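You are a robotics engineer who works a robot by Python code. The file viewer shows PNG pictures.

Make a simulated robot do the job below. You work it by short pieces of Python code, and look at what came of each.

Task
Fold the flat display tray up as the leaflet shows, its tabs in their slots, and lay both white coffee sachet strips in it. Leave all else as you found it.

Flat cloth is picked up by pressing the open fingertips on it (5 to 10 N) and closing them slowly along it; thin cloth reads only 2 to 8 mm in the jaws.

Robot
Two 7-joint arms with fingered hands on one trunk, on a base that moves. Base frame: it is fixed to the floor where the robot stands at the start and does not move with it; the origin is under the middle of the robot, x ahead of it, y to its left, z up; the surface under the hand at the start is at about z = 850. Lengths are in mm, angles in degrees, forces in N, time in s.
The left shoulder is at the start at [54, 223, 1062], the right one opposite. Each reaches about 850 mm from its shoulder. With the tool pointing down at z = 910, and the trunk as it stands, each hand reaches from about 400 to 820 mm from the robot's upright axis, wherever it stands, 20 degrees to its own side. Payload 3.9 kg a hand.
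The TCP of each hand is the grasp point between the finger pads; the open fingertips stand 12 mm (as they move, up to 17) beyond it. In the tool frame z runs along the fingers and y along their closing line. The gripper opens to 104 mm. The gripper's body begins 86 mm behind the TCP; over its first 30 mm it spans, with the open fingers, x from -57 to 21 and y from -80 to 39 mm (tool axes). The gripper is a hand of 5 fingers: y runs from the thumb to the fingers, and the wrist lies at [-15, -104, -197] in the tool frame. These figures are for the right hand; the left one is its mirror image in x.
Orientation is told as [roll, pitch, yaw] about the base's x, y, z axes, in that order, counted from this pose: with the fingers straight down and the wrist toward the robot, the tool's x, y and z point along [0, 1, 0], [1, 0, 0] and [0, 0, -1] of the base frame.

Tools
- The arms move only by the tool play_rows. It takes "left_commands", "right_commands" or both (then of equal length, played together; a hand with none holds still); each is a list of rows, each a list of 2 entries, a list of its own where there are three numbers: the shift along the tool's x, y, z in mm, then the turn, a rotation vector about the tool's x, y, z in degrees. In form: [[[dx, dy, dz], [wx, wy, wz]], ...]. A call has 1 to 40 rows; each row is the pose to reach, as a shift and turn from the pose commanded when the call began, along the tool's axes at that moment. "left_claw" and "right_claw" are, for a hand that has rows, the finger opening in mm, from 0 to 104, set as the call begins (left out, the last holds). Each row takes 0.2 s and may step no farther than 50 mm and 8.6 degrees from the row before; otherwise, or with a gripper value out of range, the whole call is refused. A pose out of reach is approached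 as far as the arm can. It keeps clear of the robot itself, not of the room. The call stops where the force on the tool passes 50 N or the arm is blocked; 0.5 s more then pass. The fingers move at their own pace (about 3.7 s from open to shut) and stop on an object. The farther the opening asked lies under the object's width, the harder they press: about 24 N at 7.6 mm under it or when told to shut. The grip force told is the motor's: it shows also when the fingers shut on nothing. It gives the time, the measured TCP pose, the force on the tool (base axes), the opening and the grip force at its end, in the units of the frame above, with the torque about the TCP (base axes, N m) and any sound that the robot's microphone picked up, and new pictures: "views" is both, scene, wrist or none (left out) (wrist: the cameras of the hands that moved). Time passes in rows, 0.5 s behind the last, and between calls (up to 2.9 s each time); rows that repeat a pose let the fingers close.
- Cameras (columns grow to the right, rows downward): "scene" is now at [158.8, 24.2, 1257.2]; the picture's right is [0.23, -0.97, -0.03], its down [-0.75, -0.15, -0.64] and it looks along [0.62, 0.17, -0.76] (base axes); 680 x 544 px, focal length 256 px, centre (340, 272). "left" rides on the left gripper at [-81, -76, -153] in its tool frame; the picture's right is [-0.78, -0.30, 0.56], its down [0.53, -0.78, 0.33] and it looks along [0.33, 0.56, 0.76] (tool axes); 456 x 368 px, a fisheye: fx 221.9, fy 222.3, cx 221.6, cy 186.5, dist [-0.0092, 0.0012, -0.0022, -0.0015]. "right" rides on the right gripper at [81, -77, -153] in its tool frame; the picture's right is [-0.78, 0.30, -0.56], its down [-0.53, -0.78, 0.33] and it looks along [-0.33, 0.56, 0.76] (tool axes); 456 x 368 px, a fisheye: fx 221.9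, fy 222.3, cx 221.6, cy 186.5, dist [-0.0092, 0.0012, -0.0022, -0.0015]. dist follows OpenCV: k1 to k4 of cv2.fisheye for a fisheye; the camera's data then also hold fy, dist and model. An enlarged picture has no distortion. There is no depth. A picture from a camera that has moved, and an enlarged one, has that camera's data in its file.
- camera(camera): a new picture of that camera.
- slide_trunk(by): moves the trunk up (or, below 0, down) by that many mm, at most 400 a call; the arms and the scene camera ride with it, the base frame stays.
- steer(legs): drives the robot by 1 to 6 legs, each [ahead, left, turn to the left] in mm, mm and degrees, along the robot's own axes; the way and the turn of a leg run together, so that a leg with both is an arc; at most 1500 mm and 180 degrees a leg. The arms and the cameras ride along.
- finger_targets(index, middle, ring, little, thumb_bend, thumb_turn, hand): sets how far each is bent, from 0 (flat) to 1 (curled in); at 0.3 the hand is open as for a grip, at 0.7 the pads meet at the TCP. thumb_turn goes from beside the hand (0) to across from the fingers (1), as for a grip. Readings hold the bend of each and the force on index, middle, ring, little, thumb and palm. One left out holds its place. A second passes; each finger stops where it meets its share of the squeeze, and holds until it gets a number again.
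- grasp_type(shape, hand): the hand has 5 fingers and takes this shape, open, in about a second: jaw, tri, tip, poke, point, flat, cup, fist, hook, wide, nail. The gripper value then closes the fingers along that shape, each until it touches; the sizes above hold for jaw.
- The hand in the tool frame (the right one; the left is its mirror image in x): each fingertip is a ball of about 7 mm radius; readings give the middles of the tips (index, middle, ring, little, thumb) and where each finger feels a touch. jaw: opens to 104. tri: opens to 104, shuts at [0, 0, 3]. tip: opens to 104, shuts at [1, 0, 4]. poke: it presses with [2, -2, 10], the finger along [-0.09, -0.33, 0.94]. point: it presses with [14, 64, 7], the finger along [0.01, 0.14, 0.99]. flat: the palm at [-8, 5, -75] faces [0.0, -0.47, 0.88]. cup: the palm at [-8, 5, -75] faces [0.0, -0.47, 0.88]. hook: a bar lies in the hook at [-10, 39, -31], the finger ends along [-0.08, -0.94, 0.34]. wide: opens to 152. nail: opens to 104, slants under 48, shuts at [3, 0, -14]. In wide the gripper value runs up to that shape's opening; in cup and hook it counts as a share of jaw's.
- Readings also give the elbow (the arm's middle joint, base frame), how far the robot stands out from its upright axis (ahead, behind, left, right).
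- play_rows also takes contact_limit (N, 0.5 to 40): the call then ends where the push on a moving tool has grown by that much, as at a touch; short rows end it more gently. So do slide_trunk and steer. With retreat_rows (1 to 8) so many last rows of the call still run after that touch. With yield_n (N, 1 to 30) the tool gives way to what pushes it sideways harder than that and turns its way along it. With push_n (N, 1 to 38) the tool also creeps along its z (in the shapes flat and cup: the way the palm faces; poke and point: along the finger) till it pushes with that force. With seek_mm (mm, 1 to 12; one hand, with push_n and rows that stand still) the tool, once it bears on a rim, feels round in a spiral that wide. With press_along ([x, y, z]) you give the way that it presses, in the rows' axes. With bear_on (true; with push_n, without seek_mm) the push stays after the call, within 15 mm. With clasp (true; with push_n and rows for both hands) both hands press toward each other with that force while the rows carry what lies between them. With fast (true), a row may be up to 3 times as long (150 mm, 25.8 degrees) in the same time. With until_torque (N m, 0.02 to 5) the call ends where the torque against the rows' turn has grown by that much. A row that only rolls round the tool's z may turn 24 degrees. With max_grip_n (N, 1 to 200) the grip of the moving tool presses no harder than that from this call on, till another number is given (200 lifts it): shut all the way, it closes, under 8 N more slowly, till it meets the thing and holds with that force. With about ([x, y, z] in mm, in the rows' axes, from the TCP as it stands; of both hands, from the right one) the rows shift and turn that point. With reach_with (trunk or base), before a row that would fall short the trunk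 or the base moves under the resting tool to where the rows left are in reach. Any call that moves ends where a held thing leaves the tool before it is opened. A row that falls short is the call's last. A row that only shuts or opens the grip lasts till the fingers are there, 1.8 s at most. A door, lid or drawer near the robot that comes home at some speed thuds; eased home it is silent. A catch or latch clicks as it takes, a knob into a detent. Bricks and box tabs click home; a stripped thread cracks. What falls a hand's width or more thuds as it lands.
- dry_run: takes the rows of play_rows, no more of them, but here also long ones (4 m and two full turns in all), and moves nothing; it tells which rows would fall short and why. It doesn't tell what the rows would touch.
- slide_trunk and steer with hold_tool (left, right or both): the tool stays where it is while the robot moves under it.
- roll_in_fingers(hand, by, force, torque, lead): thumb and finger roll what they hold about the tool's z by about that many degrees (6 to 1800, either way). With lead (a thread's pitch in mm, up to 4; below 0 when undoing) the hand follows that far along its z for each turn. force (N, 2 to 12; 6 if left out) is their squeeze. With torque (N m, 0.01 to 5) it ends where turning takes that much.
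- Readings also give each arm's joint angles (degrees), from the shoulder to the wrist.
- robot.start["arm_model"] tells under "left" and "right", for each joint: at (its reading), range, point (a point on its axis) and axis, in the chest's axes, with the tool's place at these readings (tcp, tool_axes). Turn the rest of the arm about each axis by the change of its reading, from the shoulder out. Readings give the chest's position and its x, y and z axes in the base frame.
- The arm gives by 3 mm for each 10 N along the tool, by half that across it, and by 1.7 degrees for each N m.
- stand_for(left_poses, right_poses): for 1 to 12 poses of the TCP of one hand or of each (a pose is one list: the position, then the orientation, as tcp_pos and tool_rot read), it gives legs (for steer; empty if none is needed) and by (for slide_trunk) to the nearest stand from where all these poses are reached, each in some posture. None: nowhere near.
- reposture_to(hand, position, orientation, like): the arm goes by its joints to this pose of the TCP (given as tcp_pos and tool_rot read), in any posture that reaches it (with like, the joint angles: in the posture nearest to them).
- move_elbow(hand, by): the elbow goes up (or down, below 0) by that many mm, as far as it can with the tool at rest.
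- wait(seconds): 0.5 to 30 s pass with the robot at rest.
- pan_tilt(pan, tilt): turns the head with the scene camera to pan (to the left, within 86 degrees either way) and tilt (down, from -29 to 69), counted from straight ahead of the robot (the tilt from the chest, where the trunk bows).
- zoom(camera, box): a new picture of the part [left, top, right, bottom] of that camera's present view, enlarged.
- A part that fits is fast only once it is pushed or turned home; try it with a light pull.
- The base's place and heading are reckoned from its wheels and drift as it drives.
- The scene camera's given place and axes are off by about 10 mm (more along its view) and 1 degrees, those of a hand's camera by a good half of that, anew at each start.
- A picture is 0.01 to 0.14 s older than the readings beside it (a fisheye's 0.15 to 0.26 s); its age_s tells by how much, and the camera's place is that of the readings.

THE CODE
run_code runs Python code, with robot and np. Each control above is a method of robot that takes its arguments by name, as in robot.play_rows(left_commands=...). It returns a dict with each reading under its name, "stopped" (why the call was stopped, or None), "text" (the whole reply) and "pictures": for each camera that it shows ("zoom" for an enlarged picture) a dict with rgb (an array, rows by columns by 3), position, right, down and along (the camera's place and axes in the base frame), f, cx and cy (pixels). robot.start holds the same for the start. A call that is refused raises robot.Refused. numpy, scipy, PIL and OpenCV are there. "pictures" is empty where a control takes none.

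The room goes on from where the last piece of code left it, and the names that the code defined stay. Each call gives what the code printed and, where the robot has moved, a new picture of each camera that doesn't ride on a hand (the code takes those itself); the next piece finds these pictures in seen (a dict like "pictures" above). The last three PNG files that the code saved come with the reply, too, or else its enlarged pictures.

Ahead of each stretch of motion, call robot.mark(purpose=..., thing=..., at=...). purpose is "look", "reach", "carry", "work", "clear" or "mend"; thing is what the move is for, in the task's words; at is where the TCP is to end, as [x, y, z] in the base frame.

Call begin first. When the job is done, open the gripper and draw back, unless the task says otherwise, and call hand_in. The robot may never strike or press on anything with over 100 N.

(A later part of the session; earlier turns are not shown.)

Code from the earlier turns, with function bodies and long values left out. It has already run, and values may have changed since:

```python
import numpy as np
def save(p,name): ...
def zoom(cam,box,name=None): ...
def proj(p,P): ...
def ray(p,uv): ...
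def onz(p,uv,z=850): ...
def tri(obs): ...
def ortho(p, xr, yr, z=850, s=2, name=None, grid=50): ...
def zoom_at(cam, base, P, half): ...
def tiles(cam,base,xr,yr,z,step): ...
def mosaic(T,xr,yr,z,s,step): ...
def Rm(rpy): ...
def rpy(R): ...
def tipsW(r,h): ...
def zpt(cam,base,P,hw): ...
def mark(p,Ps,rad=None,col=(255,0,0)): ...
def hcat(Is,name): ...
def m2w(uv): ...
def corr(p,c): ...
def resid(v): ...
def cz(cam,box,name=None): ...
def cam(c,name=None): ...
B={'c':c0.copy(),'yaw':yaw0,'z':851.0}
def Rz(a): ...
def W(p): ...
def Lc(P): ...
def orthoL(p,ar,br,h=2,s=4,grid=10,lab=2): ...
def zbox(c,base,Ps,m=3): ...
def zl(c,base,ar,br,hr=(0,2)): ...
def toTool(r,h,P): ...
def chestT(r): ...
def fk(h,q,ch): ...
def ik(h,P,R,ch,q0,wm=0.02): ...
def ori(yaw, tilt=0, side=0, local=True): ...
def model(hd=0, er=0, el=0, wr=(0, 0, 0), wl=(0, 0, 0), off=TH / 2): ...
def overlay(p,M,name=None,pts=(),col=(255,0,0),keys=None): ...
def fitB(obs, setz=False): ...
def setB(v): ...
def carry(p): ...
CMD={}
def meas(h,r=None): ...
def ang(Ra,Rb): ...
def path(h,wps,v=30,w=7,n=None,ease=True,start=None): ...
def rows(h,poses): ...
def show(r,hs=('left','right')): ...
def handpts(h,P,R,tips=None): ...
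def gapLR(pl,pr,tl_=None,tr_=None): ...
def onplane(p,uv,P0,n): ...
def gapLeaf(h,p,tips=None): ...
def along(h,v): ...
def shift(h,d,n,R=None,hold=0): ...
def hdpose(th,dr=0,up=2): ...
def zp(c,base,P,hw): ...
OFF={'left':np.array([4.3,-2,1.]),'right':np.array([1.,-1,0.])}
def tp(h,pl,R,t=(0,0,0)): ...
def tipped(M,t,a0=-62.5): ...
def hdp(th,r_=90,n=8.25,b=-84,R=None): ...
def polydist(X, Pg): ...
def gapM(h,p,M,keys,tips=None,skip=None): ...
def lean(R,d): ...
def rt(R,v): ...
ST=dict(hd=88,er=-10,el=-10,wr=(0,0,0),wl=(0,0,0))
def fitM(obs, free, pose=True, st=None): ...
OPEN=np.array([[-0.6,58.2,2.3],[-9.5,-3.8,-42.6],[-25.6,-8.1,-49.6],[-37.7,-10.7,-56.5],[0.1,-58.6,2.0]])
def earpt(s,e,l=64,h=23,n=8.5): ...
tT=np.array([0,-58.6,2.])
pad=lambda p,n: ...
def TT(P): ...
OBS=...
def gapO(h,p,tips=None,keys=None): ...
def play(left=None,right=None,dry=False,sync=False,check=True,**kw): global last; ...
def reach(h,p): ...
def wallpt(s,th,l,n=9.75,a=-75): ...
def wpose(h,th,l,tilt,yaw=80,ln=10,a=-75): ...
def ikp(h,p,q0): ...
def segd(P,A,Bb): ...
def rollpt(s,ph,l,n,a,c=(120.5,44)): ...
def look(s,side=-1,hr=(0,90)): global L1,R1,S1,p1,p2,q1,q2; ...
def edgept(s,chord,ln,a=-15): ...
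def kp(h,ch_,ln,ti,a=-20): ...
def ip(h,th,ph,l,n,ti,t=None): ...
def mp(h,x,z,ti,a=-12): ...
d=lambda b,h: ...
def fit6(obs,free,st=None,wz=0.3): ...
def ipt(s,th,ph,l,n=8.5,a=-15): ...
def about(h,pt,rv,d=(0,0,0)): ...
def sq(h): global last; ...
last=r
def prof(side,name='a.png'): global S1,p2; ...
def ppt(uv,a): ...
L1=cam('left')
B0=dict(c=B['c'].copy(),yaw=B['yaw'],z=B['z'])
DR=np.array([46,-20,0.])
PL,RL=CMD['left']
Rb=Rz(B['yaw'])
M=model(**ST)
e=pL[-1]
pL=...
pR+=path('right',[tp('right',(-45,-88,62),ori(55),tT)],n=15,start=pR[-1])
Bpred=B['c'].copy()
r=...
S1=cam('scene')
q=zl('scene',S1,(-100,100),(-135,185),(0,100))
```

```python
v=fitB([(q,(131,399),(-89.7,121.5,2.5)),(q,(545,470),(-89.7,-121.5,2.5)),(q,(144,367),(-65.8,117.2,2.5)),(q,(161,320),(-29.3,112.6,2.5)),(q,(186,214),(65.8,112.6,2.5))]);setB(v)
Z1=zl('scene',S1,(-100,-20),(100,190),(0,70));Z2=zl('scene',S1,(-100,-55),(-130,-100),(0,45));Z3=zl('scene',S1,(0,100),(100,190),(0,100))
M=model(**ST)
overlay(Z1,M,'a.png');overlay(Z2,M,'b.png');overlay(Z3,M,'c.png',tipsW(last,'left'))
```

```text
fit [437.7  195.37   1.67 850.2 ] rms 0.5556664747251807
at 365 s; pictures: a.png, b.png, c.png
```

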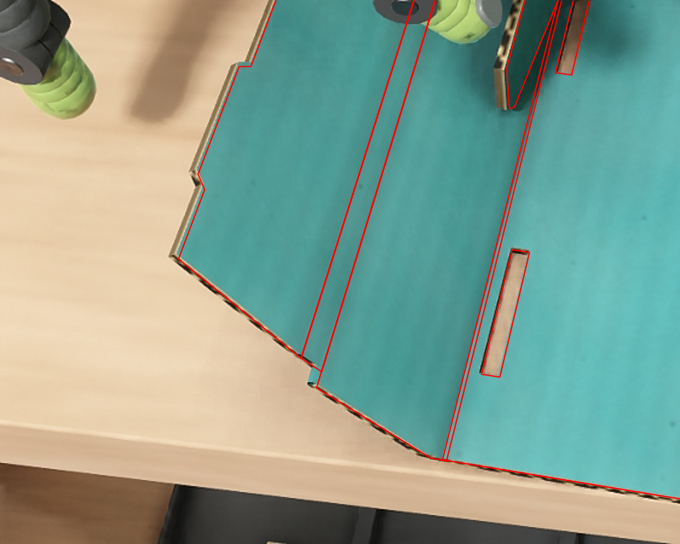

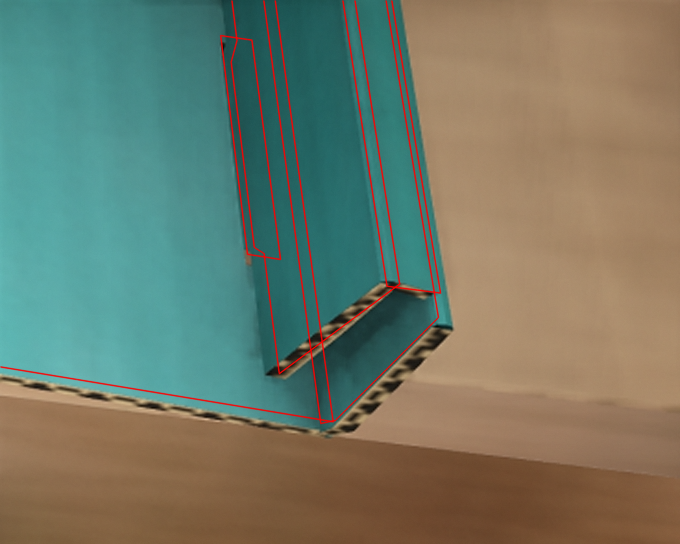

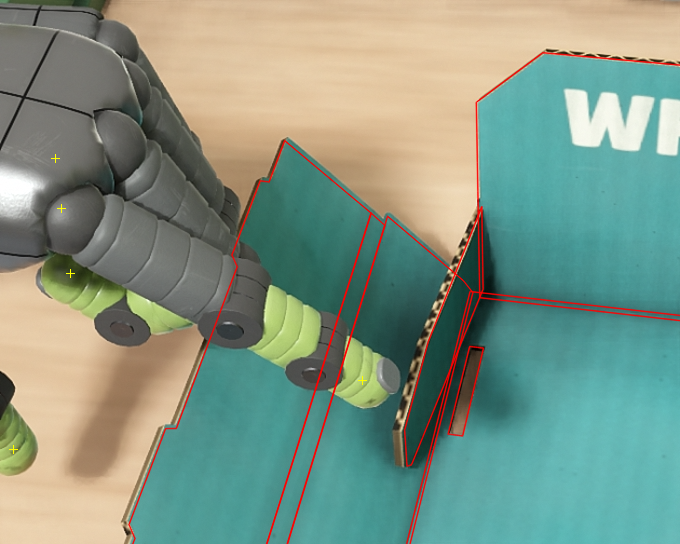

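```python
B['yaw']=1.5;B['c']=B['c']+[-0.4,0]
OFF['left']=np.array([0,-0.8,-1.5])
JAW=np.array([[6,59,3],[-11,59,4],[-28,60,0],[-43,57,-19],[0,-60,2.]])
hR=tp('right',(-50,-90,2.5),ori(52,1),tT)
pR=path('right',[tp('right',(-50,-90,20),ori(52,1),tT),tp('right',(-50,-90,10),ori(52,1),tT)],n=7)
pR+=path('right',[hR],n=3,start=pR[-1],ease=False)
pL=path('left',[kp('left',52,100,26.5),kp('left',50,91,27)],n=10)
M=model(**ST)
print(gapM('right',hR,M,['hd','w-1_0','w-1_2'],JAW),[round(gapLR(kp('left',*w),hR,None,JAW)) for w in[(95,72,2),(118,59.5,-5),(127,54.5,-8)]])
robot.mark(purpose='reach',thing='display tray left side wall',at=pL[-1][0].round().tolist())
r=play(pL,pR)
look(ST,1,(0,90))
```

```text
14 [64, 50, 47]
t 368.5 stopped: None
  * right_touch [None, [-8.8, 63.0, 10.6], None, None, [2.8, -65.2, 7.4]]
  * left joints allow a turn about the tool's z of [150.0, -40.0]
  * right joints allow a turn about the tool's z of [170.0, -10.0]
  left tcpL [-28.7 180.5  45.1] cmdL [-30.  180.3  43.1] rot [0.7, -27.5, -88.5] F(L) [ 0.6  0.4 -0.1] gap 92.7 ff [0.1, 0.1, 0.0, 0.0, 0.1, 0.0]
    tipsL [[-29.0, 128.4, 69.7], [-20.0, 205.8, 85.1], [-4.1, 212.2, 91.9], [-28.6, 231.7, 16.0]] q [86.0, 74.0, -82.0, 112.0, 145.0, -53.0, -74.0] elb [158.0, 728.0, 1040.0]
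  right tcpL [-14.6 -45.   12.6] cmdL [-12.4 -44.7   5.5] rot [-0.4, -2.0, 54.1] F(L) [-1.2 -3.2 14.4] gap 93.2 ff [0.0, 8.7, 0.1, 0.1, 5.8, 0.0]
    tipsL [[16.1, 5.9, 11.0], [29.9, -4.3, 10.4], [44.2, -14.2, 15.4], [-51.2, -92.8, 9.6]] q [121.0, 40.0, -116.0, 125.0, 71.0, -38.0, 42.0] elb [299.0, -230.0, 1151.0]
at 370 s; pictures: scene, a.png, b.png, c.png
```

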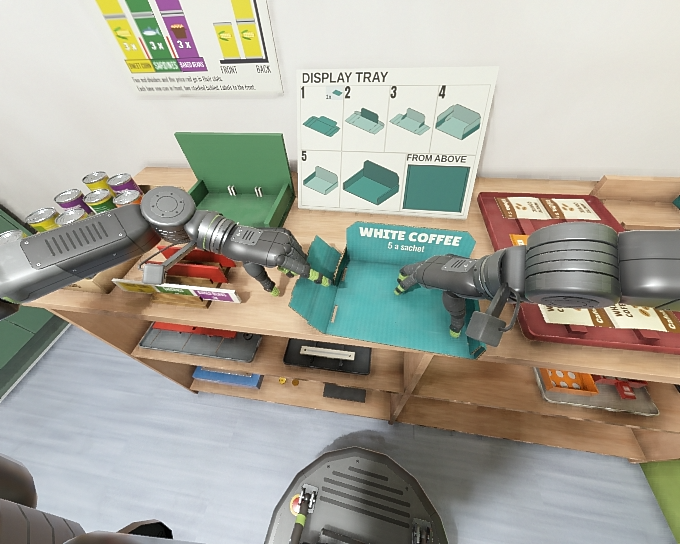

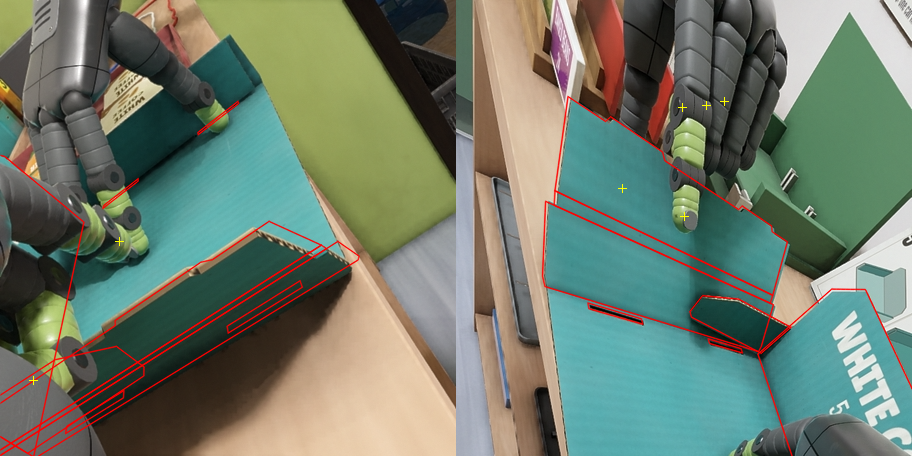

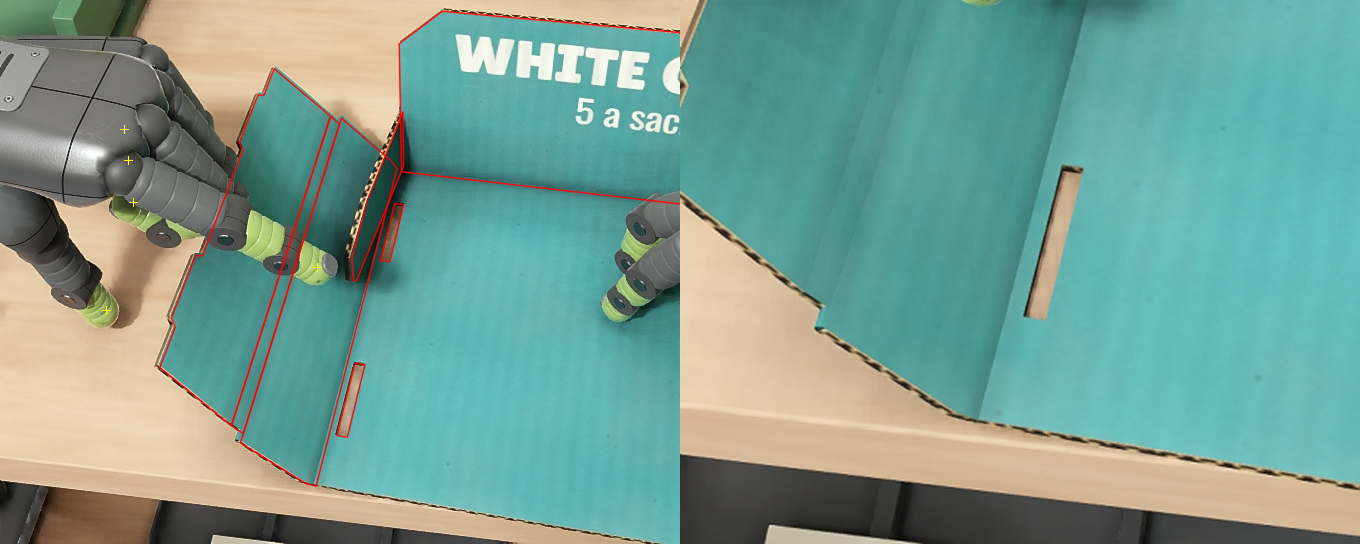

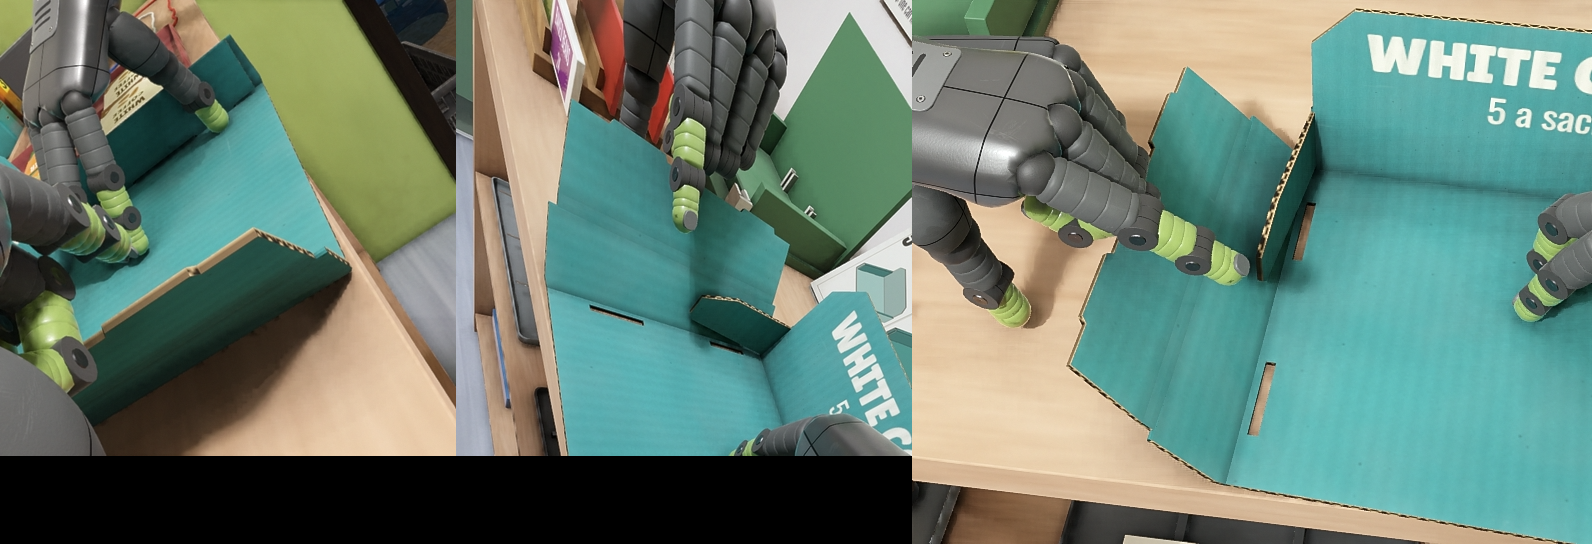

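```python
wp=[(50,86,27),(53,84.5,27),(59,83,26.5),(66,81.5,24),(76,79,17),(86,76,9)]
pL=path('left',[kp('left',*w) for w in wp],v=6,w=3)
print(len(pL))
robot.mark(purpose='work',thing='display tray left side wall',at=kp('left',127,54.5,-8)[0].round().tolist())
r=play(pL,contact_limit=22)
look(dict(ST,wl=(68,20,18)),1,(0,90))
```

```text
14
t 374.3 stopped: None
  * left_touch [None, [10.4, 11.0, -22.9], None, None, None]
  * right_touch [None, [-9.9, 61.6, 11.3], None, None, [4.6, -64.3, 8.4]]
  * left joints allow a turn about the tool's z of [160.0, -170.0]
  left tcpL [-29.2 134.4  59. ] cmdL [-30.  135.2  50.8] rot [1.0, -9.8, -88.5] F(L) [-1.7  0.3 10.9] gap 92.7 ff [0.1, 11.6, 0.1, 0.1, 0.0, 0.0]
    tipsL [[-29.5, 77.3, 66.6], [-21.1, 146.3, 103.1], [-4.9, 150.4, 113.3], [-29.1, 192.0, 46.8]] q [102.0, 63.0, -89.0, 117.0, 122.0, -54.0, -43.0] elb [221.0, 703.0, 1067.0]
  right tcpL [-14.8 -45.3  12.8] cmdL [-12.4 -44.7   5.5] rot [-0.3, -1.5, 53.8] F(L) [-0.4 -1.8 14.6] gap 91.3 ff [0.0, 7.2, 0.0, 0.1, 7.0, 0.1]
    tipsL [[16.1, 5.5, 10.7], [29.9, -4.8, 10.1], [44.2, -14.7, 15.0], [-50.9, -90.2, 10.1]] q [121.0, 40.0, -116.0, 125.0, 72.0, -38.0, 41.0] elb [299.0, -227.0, 1152.0]
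at 376 s; pictures: scene, a.png, b.png, c.png
```

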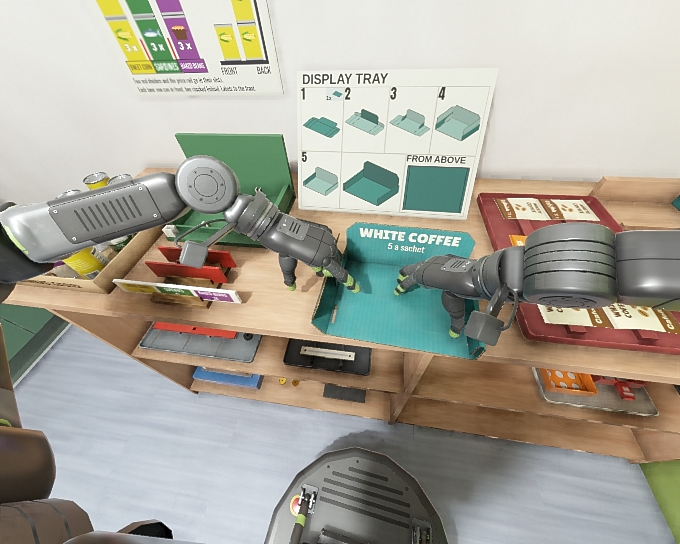

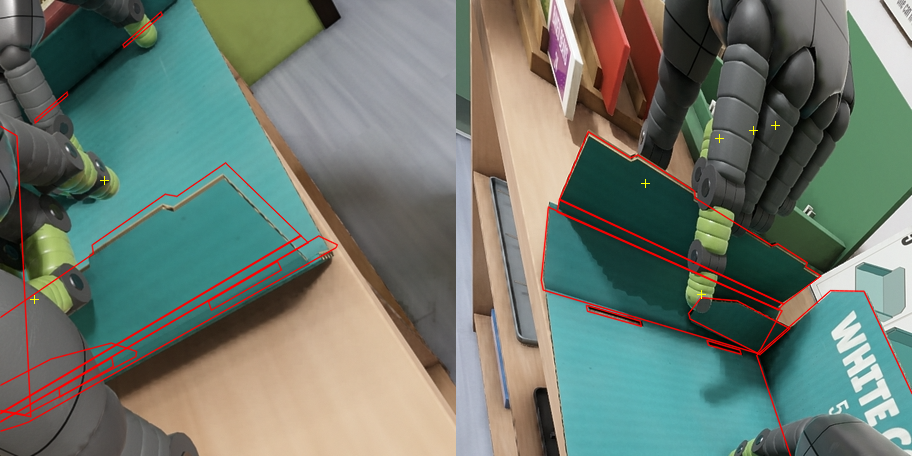

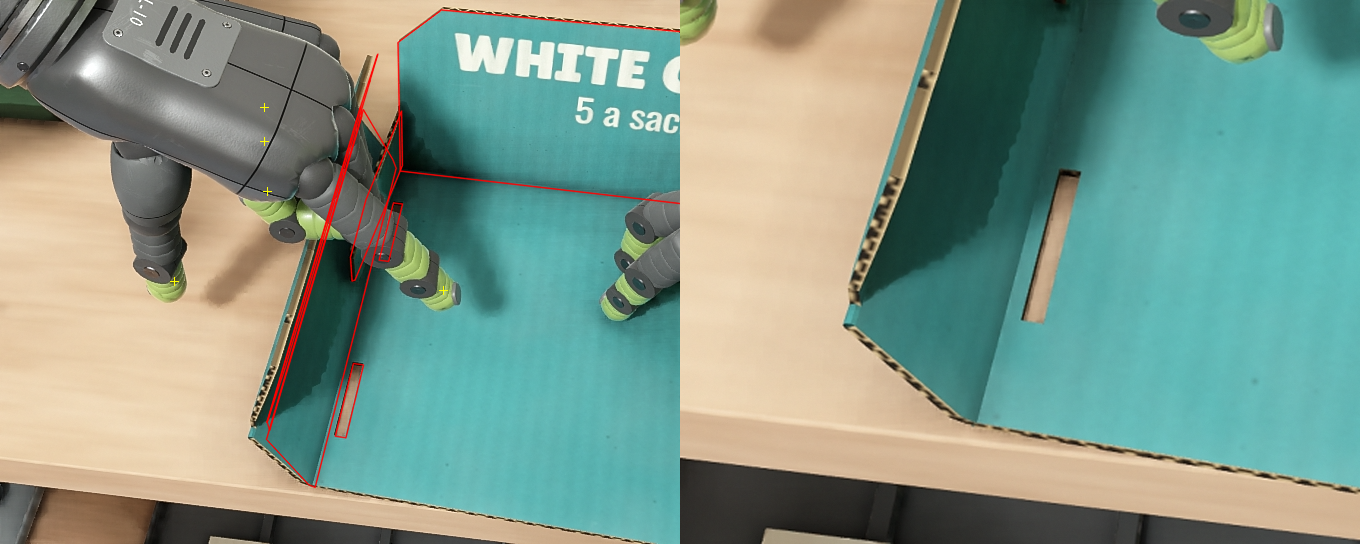

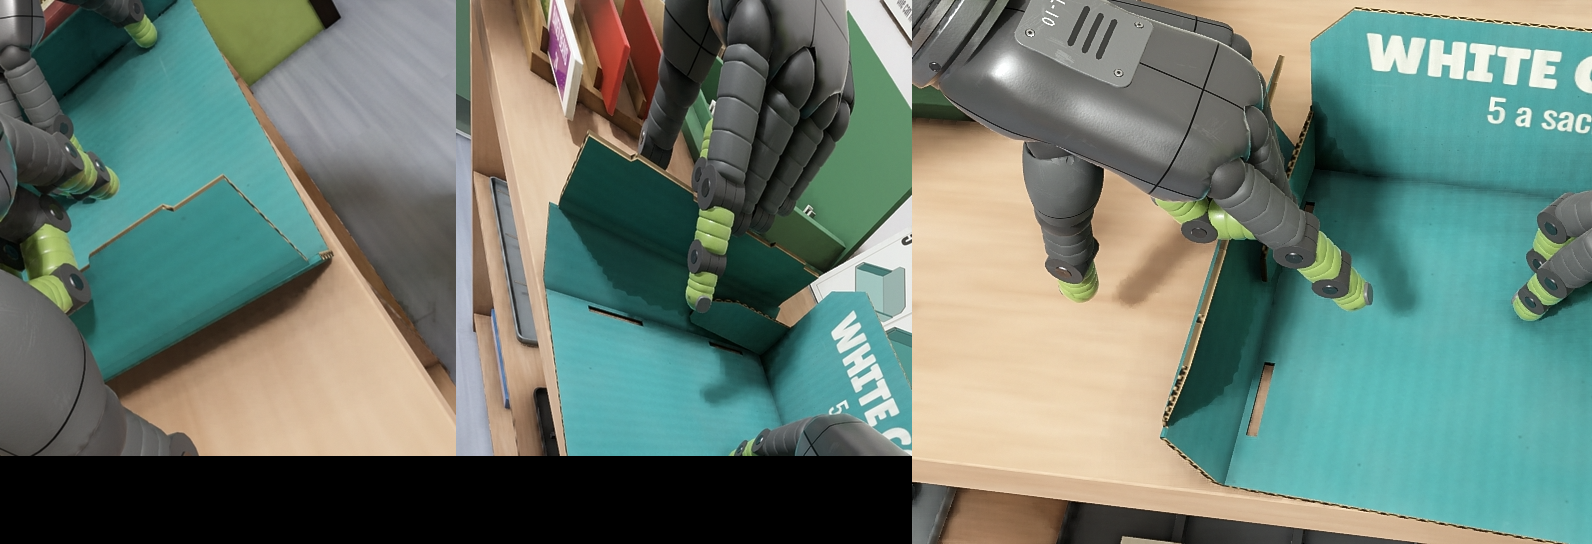

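```python
wp=[(95,72,2),(107,66,-2),(118,59.5,-5),(127,54.5,-7)]
pL=path('left',[kp('left',*w) for w in wp],v=7,w=3)
r=play(pL,contact_limit=22)
look(dict(ST,wl=(78,58,36)),1,(0,90))
```

```text
t 381.5 stopped: None
  * left_touch [None, [10.0, 11.4, -22.7], None, None, None]
  * right_touch [None, [-9.1, 61.7, 11.8], None, None, [4.1, -63.7, 7.6]]
  * left joints allow a turn about the tool's z of [170.0, -200.0]
  left tcpL [-27.3 102.2  25.3] cmdL [-30.  103.6  22. ] rot [0.7, 6.5, -88.4] F(L) [ 0.4 -0.4  3. ] gap 92.7 ff [0.1, 2.8, 0.0, 0.0, 0.0, 0.0]
    tipsL [[-27.5, 45.2, 16.6], [-19.3, 99.6, 72.5], [-2.7, 102.3, 81.8], [-27.3, 160.8, 29.8]] q [108.0, 49.0, -97.0, 117.0, 107.0, -58.0, -24.0] elb [286.0, 651.0, 1095.0]
  right tcpL [-15.  -46.   13.2] cmdL [-12.4 -44.7   5.5] rot [-0.2, -1.9, 53.8] F(L) [-0.9 -1.4 15.6] gap 91.7 ff [0.0, 8.7, 0.0, 0.0, 6.2, 0.0]
    tipsL [[15.9, 4.8, 11.5], [29.7, -5.5, 10.9], [44.0, -15.4, 15.8], [-51.2, -92.3, 10.3]] q [121.0, 40.0, -116.0, 125.0, 71.0, -38.0, 42.0] elb [298.0, -225.0, 1155.0]
at 384 s; pictures: scene, a.png, b.png, c.png
```

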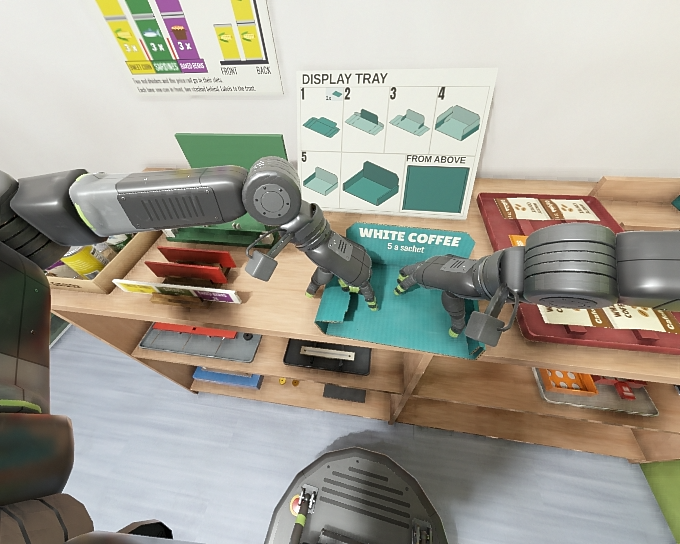

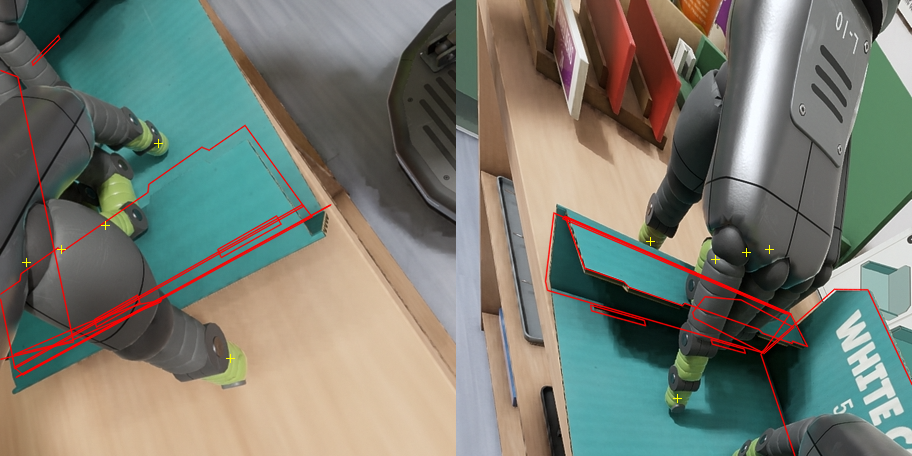

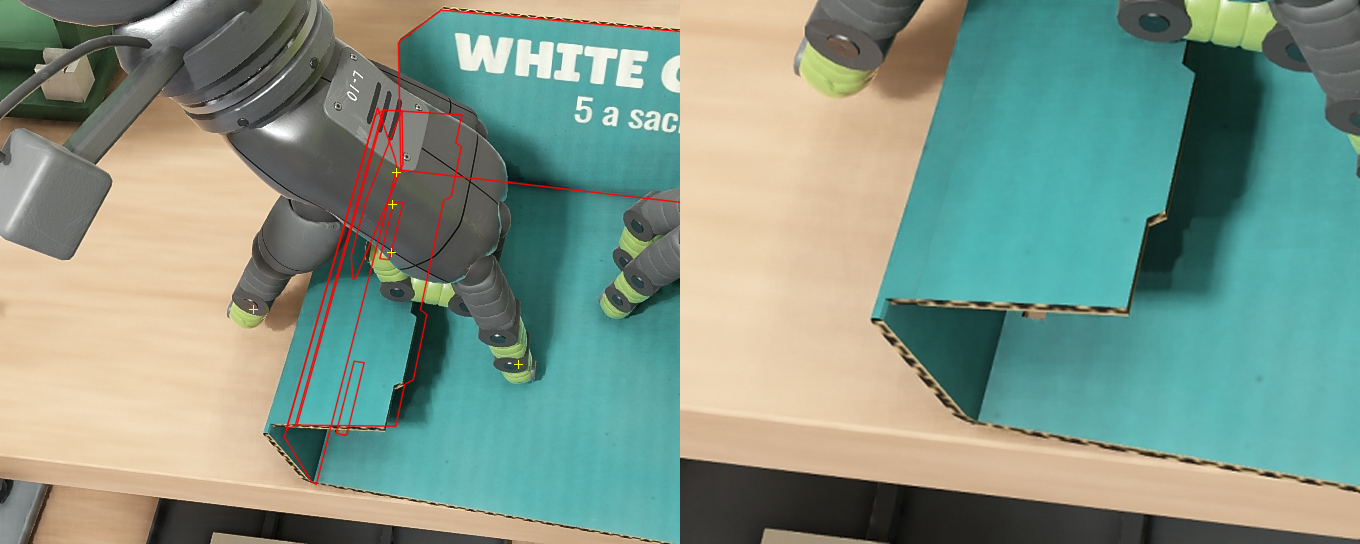

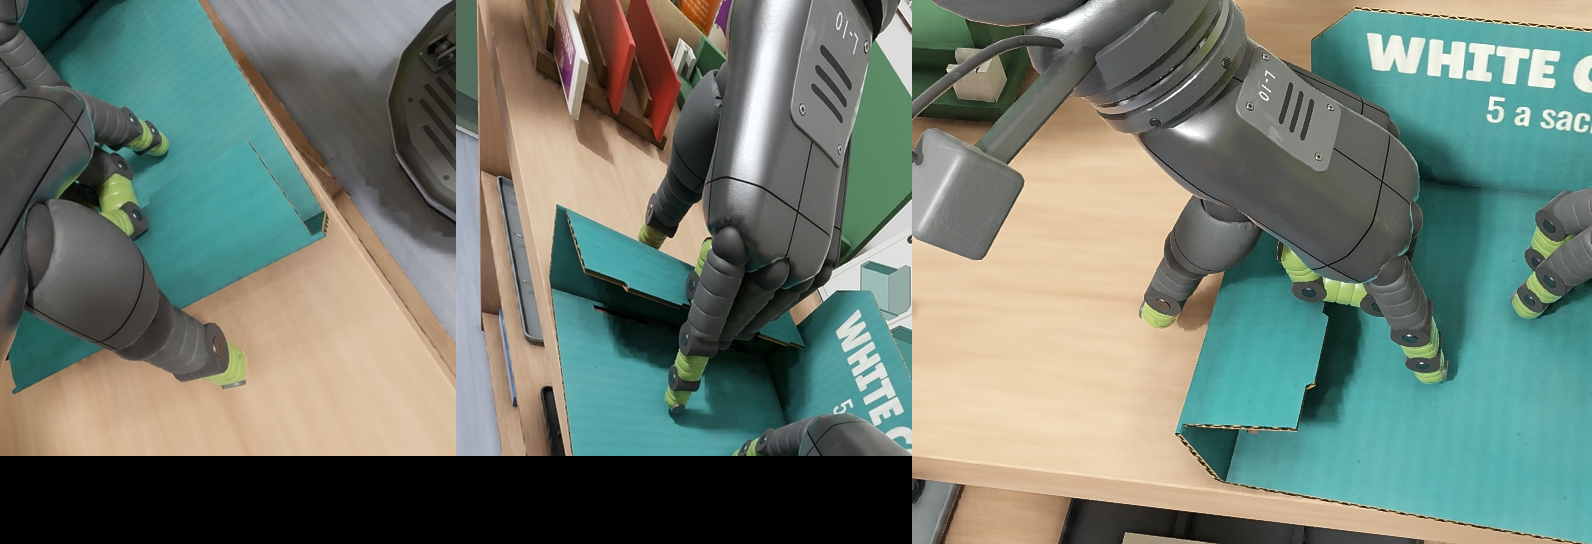

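```python
e=tp('left',(-15,165,90),ori(-90,30))
pL=path('left',[kp('left',108,67,-2),kp('left',92,78,6),kp('left',80,94,17),e],v=14,w=5)
print(len(pL),[gapO('left',p) for p in pL[::3]])
robot.mark(purpose='reach',thing='display tray left inner wall',at=ip('left',50,56,32,12,34)[0].round().tolist())
r=play(pL)
last=robot.grasp_type(shape='jaw',hand='left');show(last)
ST['wl']=(50,36,20)
look(ST,1,(0,90))
```

```text
12 [('table', 8), ('table', 35), ('table', 38), ('table', 45)]
t 386.9 stopped: None
  * right_touch [None, [-8.8, 61.4, 11.2], None, None, [4.0, -64.0, 7.4]]
  * left joints allow a turn about the tool's z of [140.0, -40.0]
  left tcpL [-14.3 165.8  90.5] cmdL [-15.  164.2  88.5] rot [0.7, -30.3, -88.4] F(L) [0.4 0.2 0.2] gap 92.7 ff [0.0, 0.0, 0.0, 0.0, 0.0, 0.0]
    tipsL [[-14.5, 114.9, 117.7], [-5.6, 192.8, 128.5], [10.3, 199.7, 135.7], [-14.2, 215.4, 58.9]] q [90.0, 71.0, -81.0, 110.0, 148.0, -54.0, -70.0] elb [178.0, 721.0, 1050.0]
  right tcpL [-15.9 -44.5  12.1] cmdL [-12.4 -44.7   5.5] rot [-0.3, -1.7, 53.9] F(L) [-0.3  0.2 15. ] gap 91.2 ff [0.0, 8.4, 0.0, 0.0, 5.7, 0.0]
    tipsL [[15.0, 6.4, 10.2], [28.8, -3.9, 9.6], [43.1, -13.8, 14.5], [-51.9, -90.8, 9.5]] q [120.0, 40.0, -116.0, 125.0, 71.0, -38.0, 42.0] elb [299.0, -227.0, 1153.0]
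t 387.9 stopped: None
  * right_touch [None, [-9.5, 61.5, 11.1], None, None, [4.5, -64.1, 8.5]]
  left tcpL [-14.4 165.7  90.4] cmdL [-15.  164.2  88.5] rot [0.7, -30.3, -88.4] F(L) [ 0.4 -0.6 -0.2] gap 91.8 ff [0.0, 0.0, 0.0, 0.0, 0.1, 0.0]
    tipsL [[-19.3, 114.3, 118.3], [-3.7, 118.4, 113.6], [13.4, 120.6, 113.5], [-14.3, 215.3, 58.8]] q [90.0, 71.0, -81.0, 110.0, 148.0, -54.0, -70.0] elb [178.0, 721.0, 1050.0]
  right tcpL [-15.7 -44.5  12.2] cmdL [-12.4 -44.7   5.5] rot [-0.2, -1.6, 53.9] F(L) [-0.2 -0.9 15.5] gap 91.2 ff [0.0, 8.3, 0.0, 0.1, 6.6, 0.0]
    tipsL [[15.2, 6.3, 10.2], [29.0, -3.9, 9.6], [43.3, -13.8, 14.5], [-51.8, -90.8, 9.7]] q [120.0, 40.0, -116.0, 125.0, 71.0, -38.0, 42.0] elb [299.0, -227.0, 1153.0]
at 390 s; pictures: scene, a.png, b.png, c.png
```

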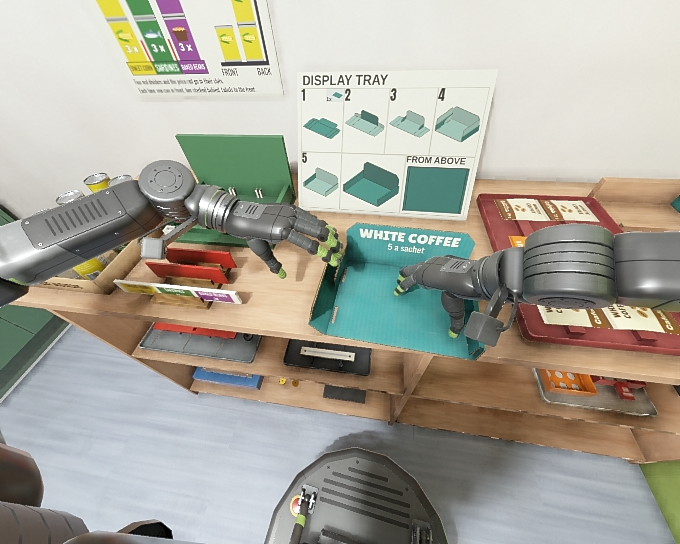

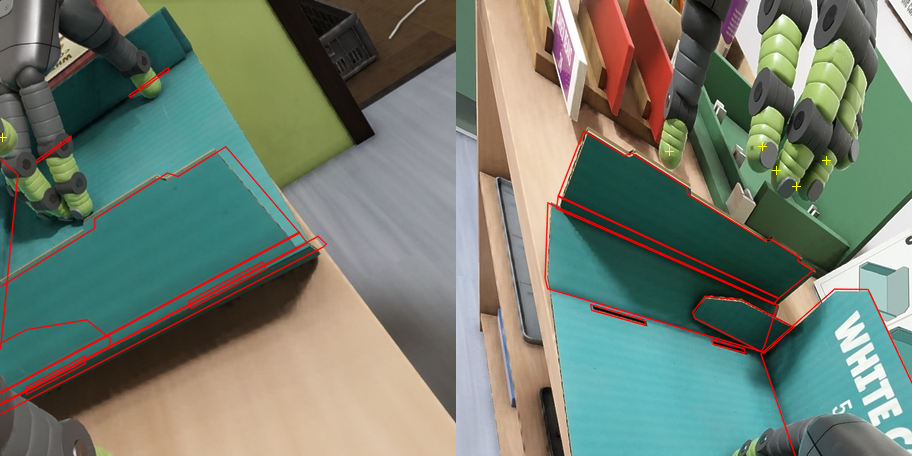

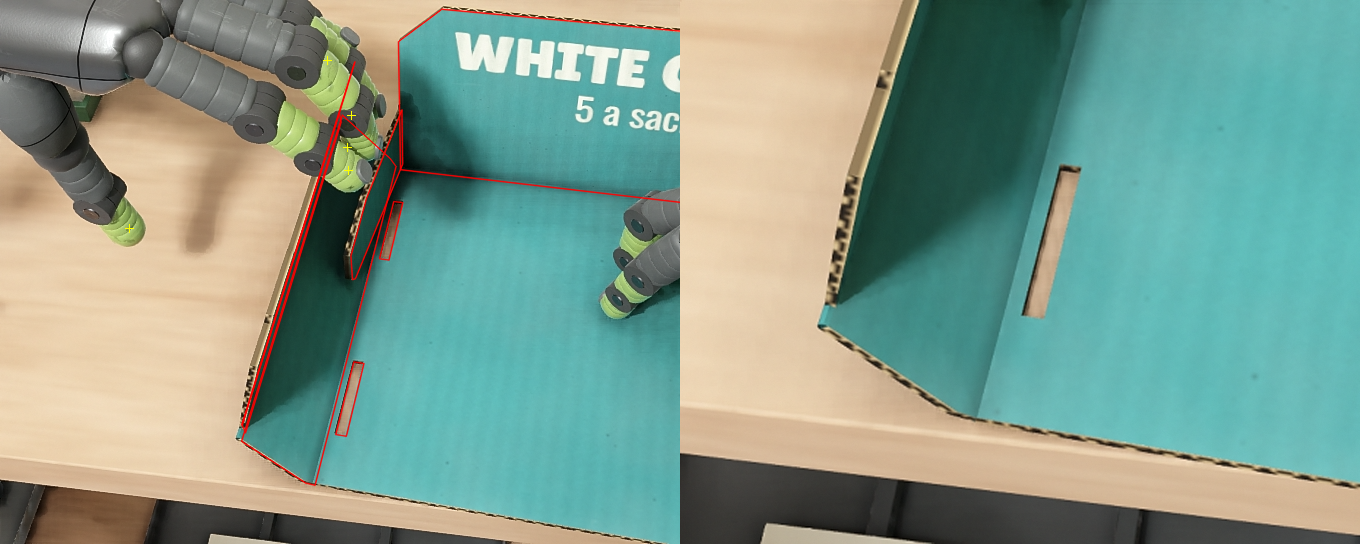

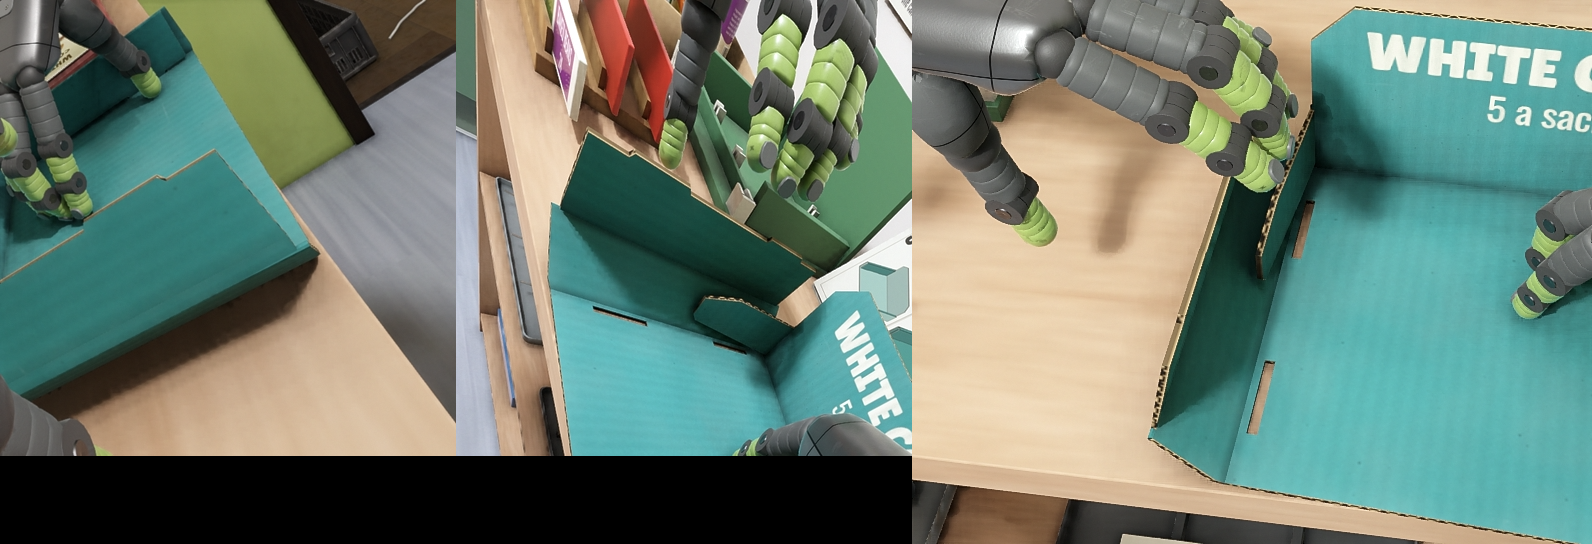

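```python
OFF['left']=np.array([0,-0.8,-1.8])
P0,R0h=ip('left',49,55,32,13,33)
pL=path('left',[(P0+[0,2,18],R0h),(P0,R0h)],n=13)
wp=[(52,56,32,9.5,33),(60,59,32,9.4,33),(68,63,32,9.3,33),(77,72,32,9,32),(82,84,33,8,30)]
p2_=path('left',[ip('left',*w) for w in wp],v=9,w=4,start=pL[-1])
T38=np.array([[6,26.5,5],[-11,26.5,5],[-28,27,1],[-43,27,-12],[0,-27,4.]])
print(len(p2_),[gapO('left',p,T38) for p in (pL+p2_)[::4]])
play(pL+p2_,dry=True)
r=play(pL,left_claw=38)
look(dict(ST,wl=(49,35,20)),1,(0,90))
```

```text
11 [('table', 63), ('table', 56), ('table', 44), ('table', 33), ('table', 36), ('table', 32)]
every row is in reach
left fingertips at the last pose, as now bent (base frame): [[416.0, 260.0, 929.0], [433.0, 259.0, 928.0], [449.0, 261.0, 932.0], [464.0, 273.0, 947.0], [419.0, 362.0, 871.0]]
t 395.0 stopped: None
  * right_touch [None, [-8.4, 62.3, 12.1], None, None, [4.3, -63.5, 9.0]]
  * left joints allow a turn about the tool's z of [140.0, -40.0]
  left tcpL [-14.8 178.   61.9] cmdL [-15.  177.5  60. ] rot [0.3, -33.2, -88.1] F(L) [-1.1  0.3  0.3] gap 39.3 ff [0.1, 0.0, 0.0, 0.0, 0.0, 0.0]
    tipsL [[-20.2, 153.9, 72.8], [-3.5, 153.1, 73.6], [11.7, 155.0, 76.2], [-15.1, 199.5, 45.1]] q [84.0, 73.0, -80.0, 108.0, 152.0, -54.0, -79.0] elb [170.0, 726.0, 1035.0]
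  right tcpL [-16.  -44.8  12.4] cmdL [-12.4 -44.7   5.5] rot [-0.4, -1.7, 54.0] F(L) [-1.7 -1.9 15. ] gap 91.5 ff [0.1, 8.7, 0.1, 0.1, 6.5, 0.0]
    tipsL [[14.8, 6.1, 10.5], [28.6, -4.1, 9.9], [42.9, -14.0, 14.9], [-52.0, -91.2, 9.8]] q [120.0, 40.0, -116.0, 125.0, 71.0, -38.0, 41.0] elb [299.0, -227.0, 1153.0]
at 397 s; pictures: scene, a.png, b.png, c.png
```

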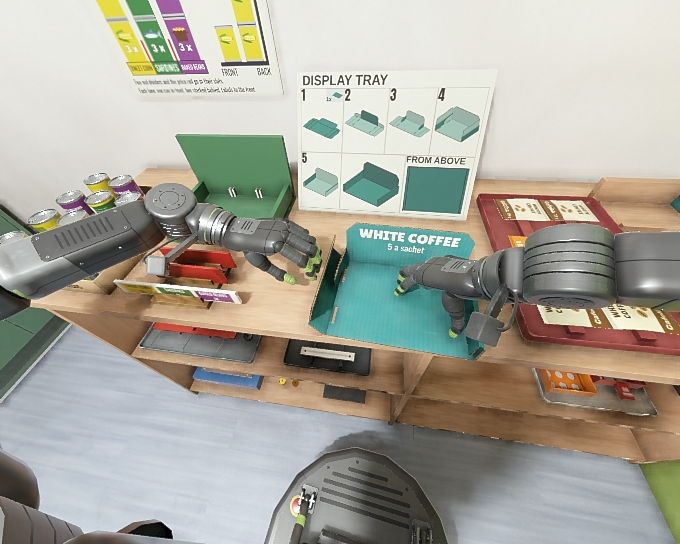

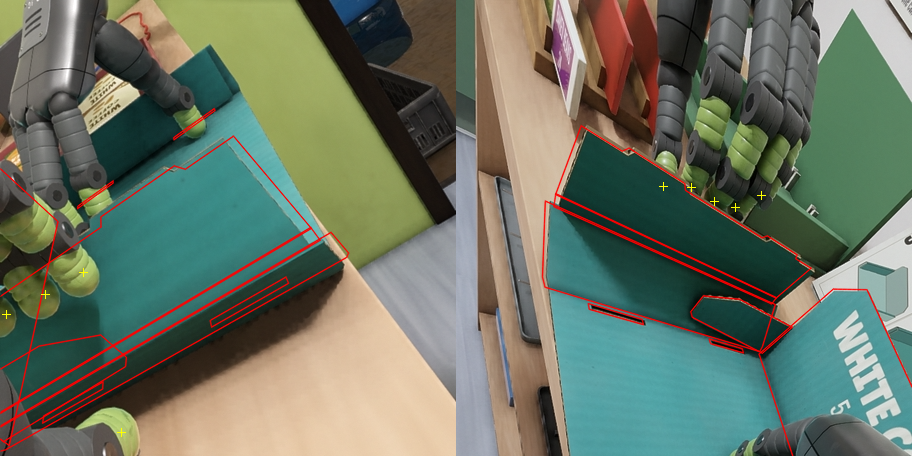

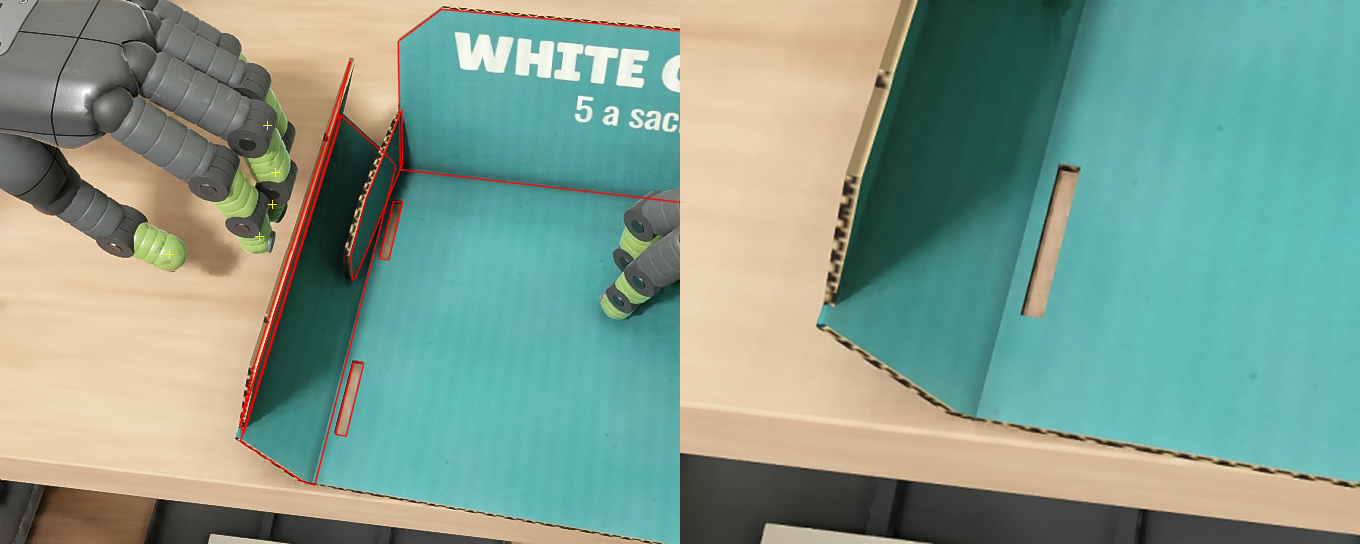

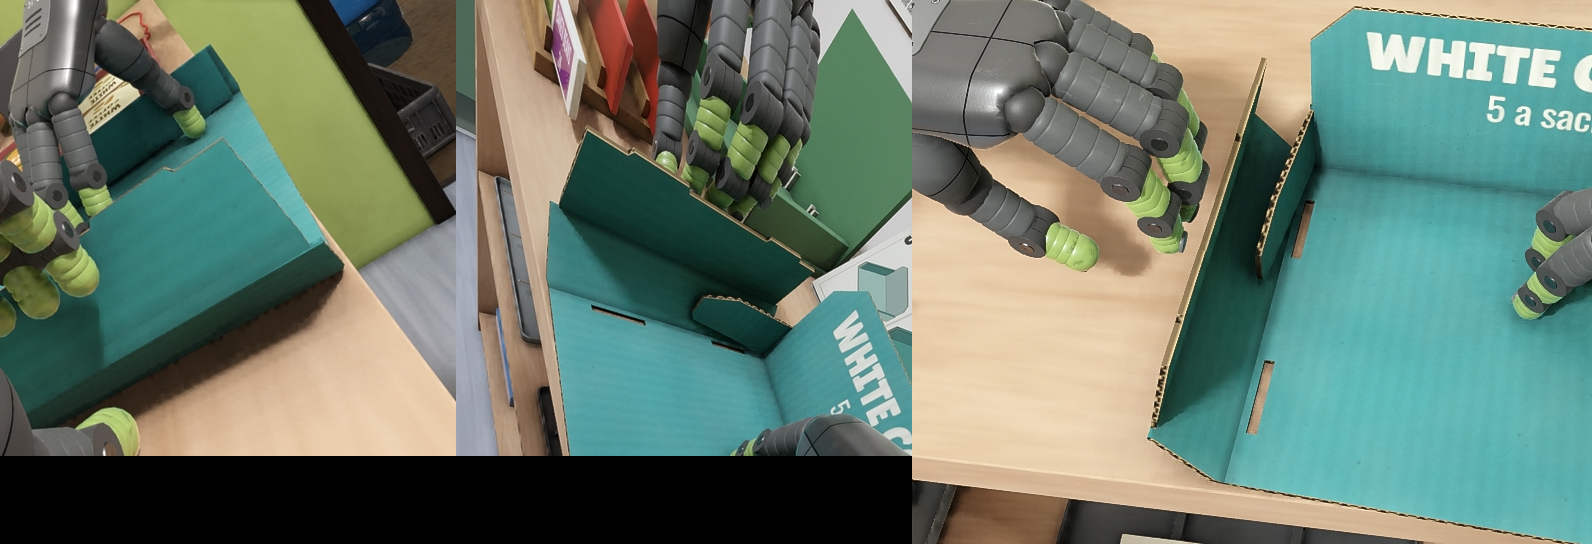

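```python
wp=[(52,56,32,9.5,33),(60,59,32,9.4,33),(68,63,32,9.3,33),(76,72,32,9,32),(80,84,33,8,30),(82,98,33,7.5,27)]
pL=path('left',[ip('left',*w) for w in wp],v=9,w=4)
robot.mark(purpose='work',thing='display tray left inner wall',at=mp('left',6,18,-19)[0].round().tolist())
r=play(pL,contact_limit=18)
look(dict(ST,wl=(82,66,32)),1,(0,70))
```

```text
t 400.9 stopped: None
  * left_touch [None, [8.7, 24.5, 11.7], None, None, None]
  * right_touch [None, [-8.9, 61.3, 11.9], None, None, [4.9, -64.6, 7.5]]
  * left joints allow a turn about the tool's z of [150.0, -30.0]
  left tcpL [-14.5 111.9  44.6] cmdL [-15.  113.3  42.5] rot [0.6, -27.5, -88.5] F(L) [-0.6 -0.1  2.8] gap 37.9 ff [0.0, 2.4, 0.0, 0.0, 0.0, 0.1]
    tipsL [[-19.9, 86.9, 53.1], [-3.4, 86.8, 53.0], [11.9, 87.6, 56.7], [-14.8, 134.4, 29.1]] q [91.0, 64.0, -87.0, 113.0, 140.0, -44.0, -66.0] elb [215.0, 705.0, 1040.0]
  right tcpL [-14.4 -44.7  12.7] cmdL [-12.4 -44.7   5.5] rot [-0.3, -1.8, 54.0] F(L) [-0.3 -1.5 15.4] gap 91.3 ff [0.1, 6.9, 0.0, 0.0, 8.5, 0.0]
    tipsL [[16.4, 6.2, 10.9], [30.2, -4.1, 10.3], [44.5, -14.0, 15.2], [-50.4, -90.1, 9.7]] q [121.0, 40.0, -116.0, 125.0, 71.0, -38.0, 41.0] elb [300.0, -228.0, 1150.0]
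at 403 s; pictures: scene, a.png, b.png, c.png
```

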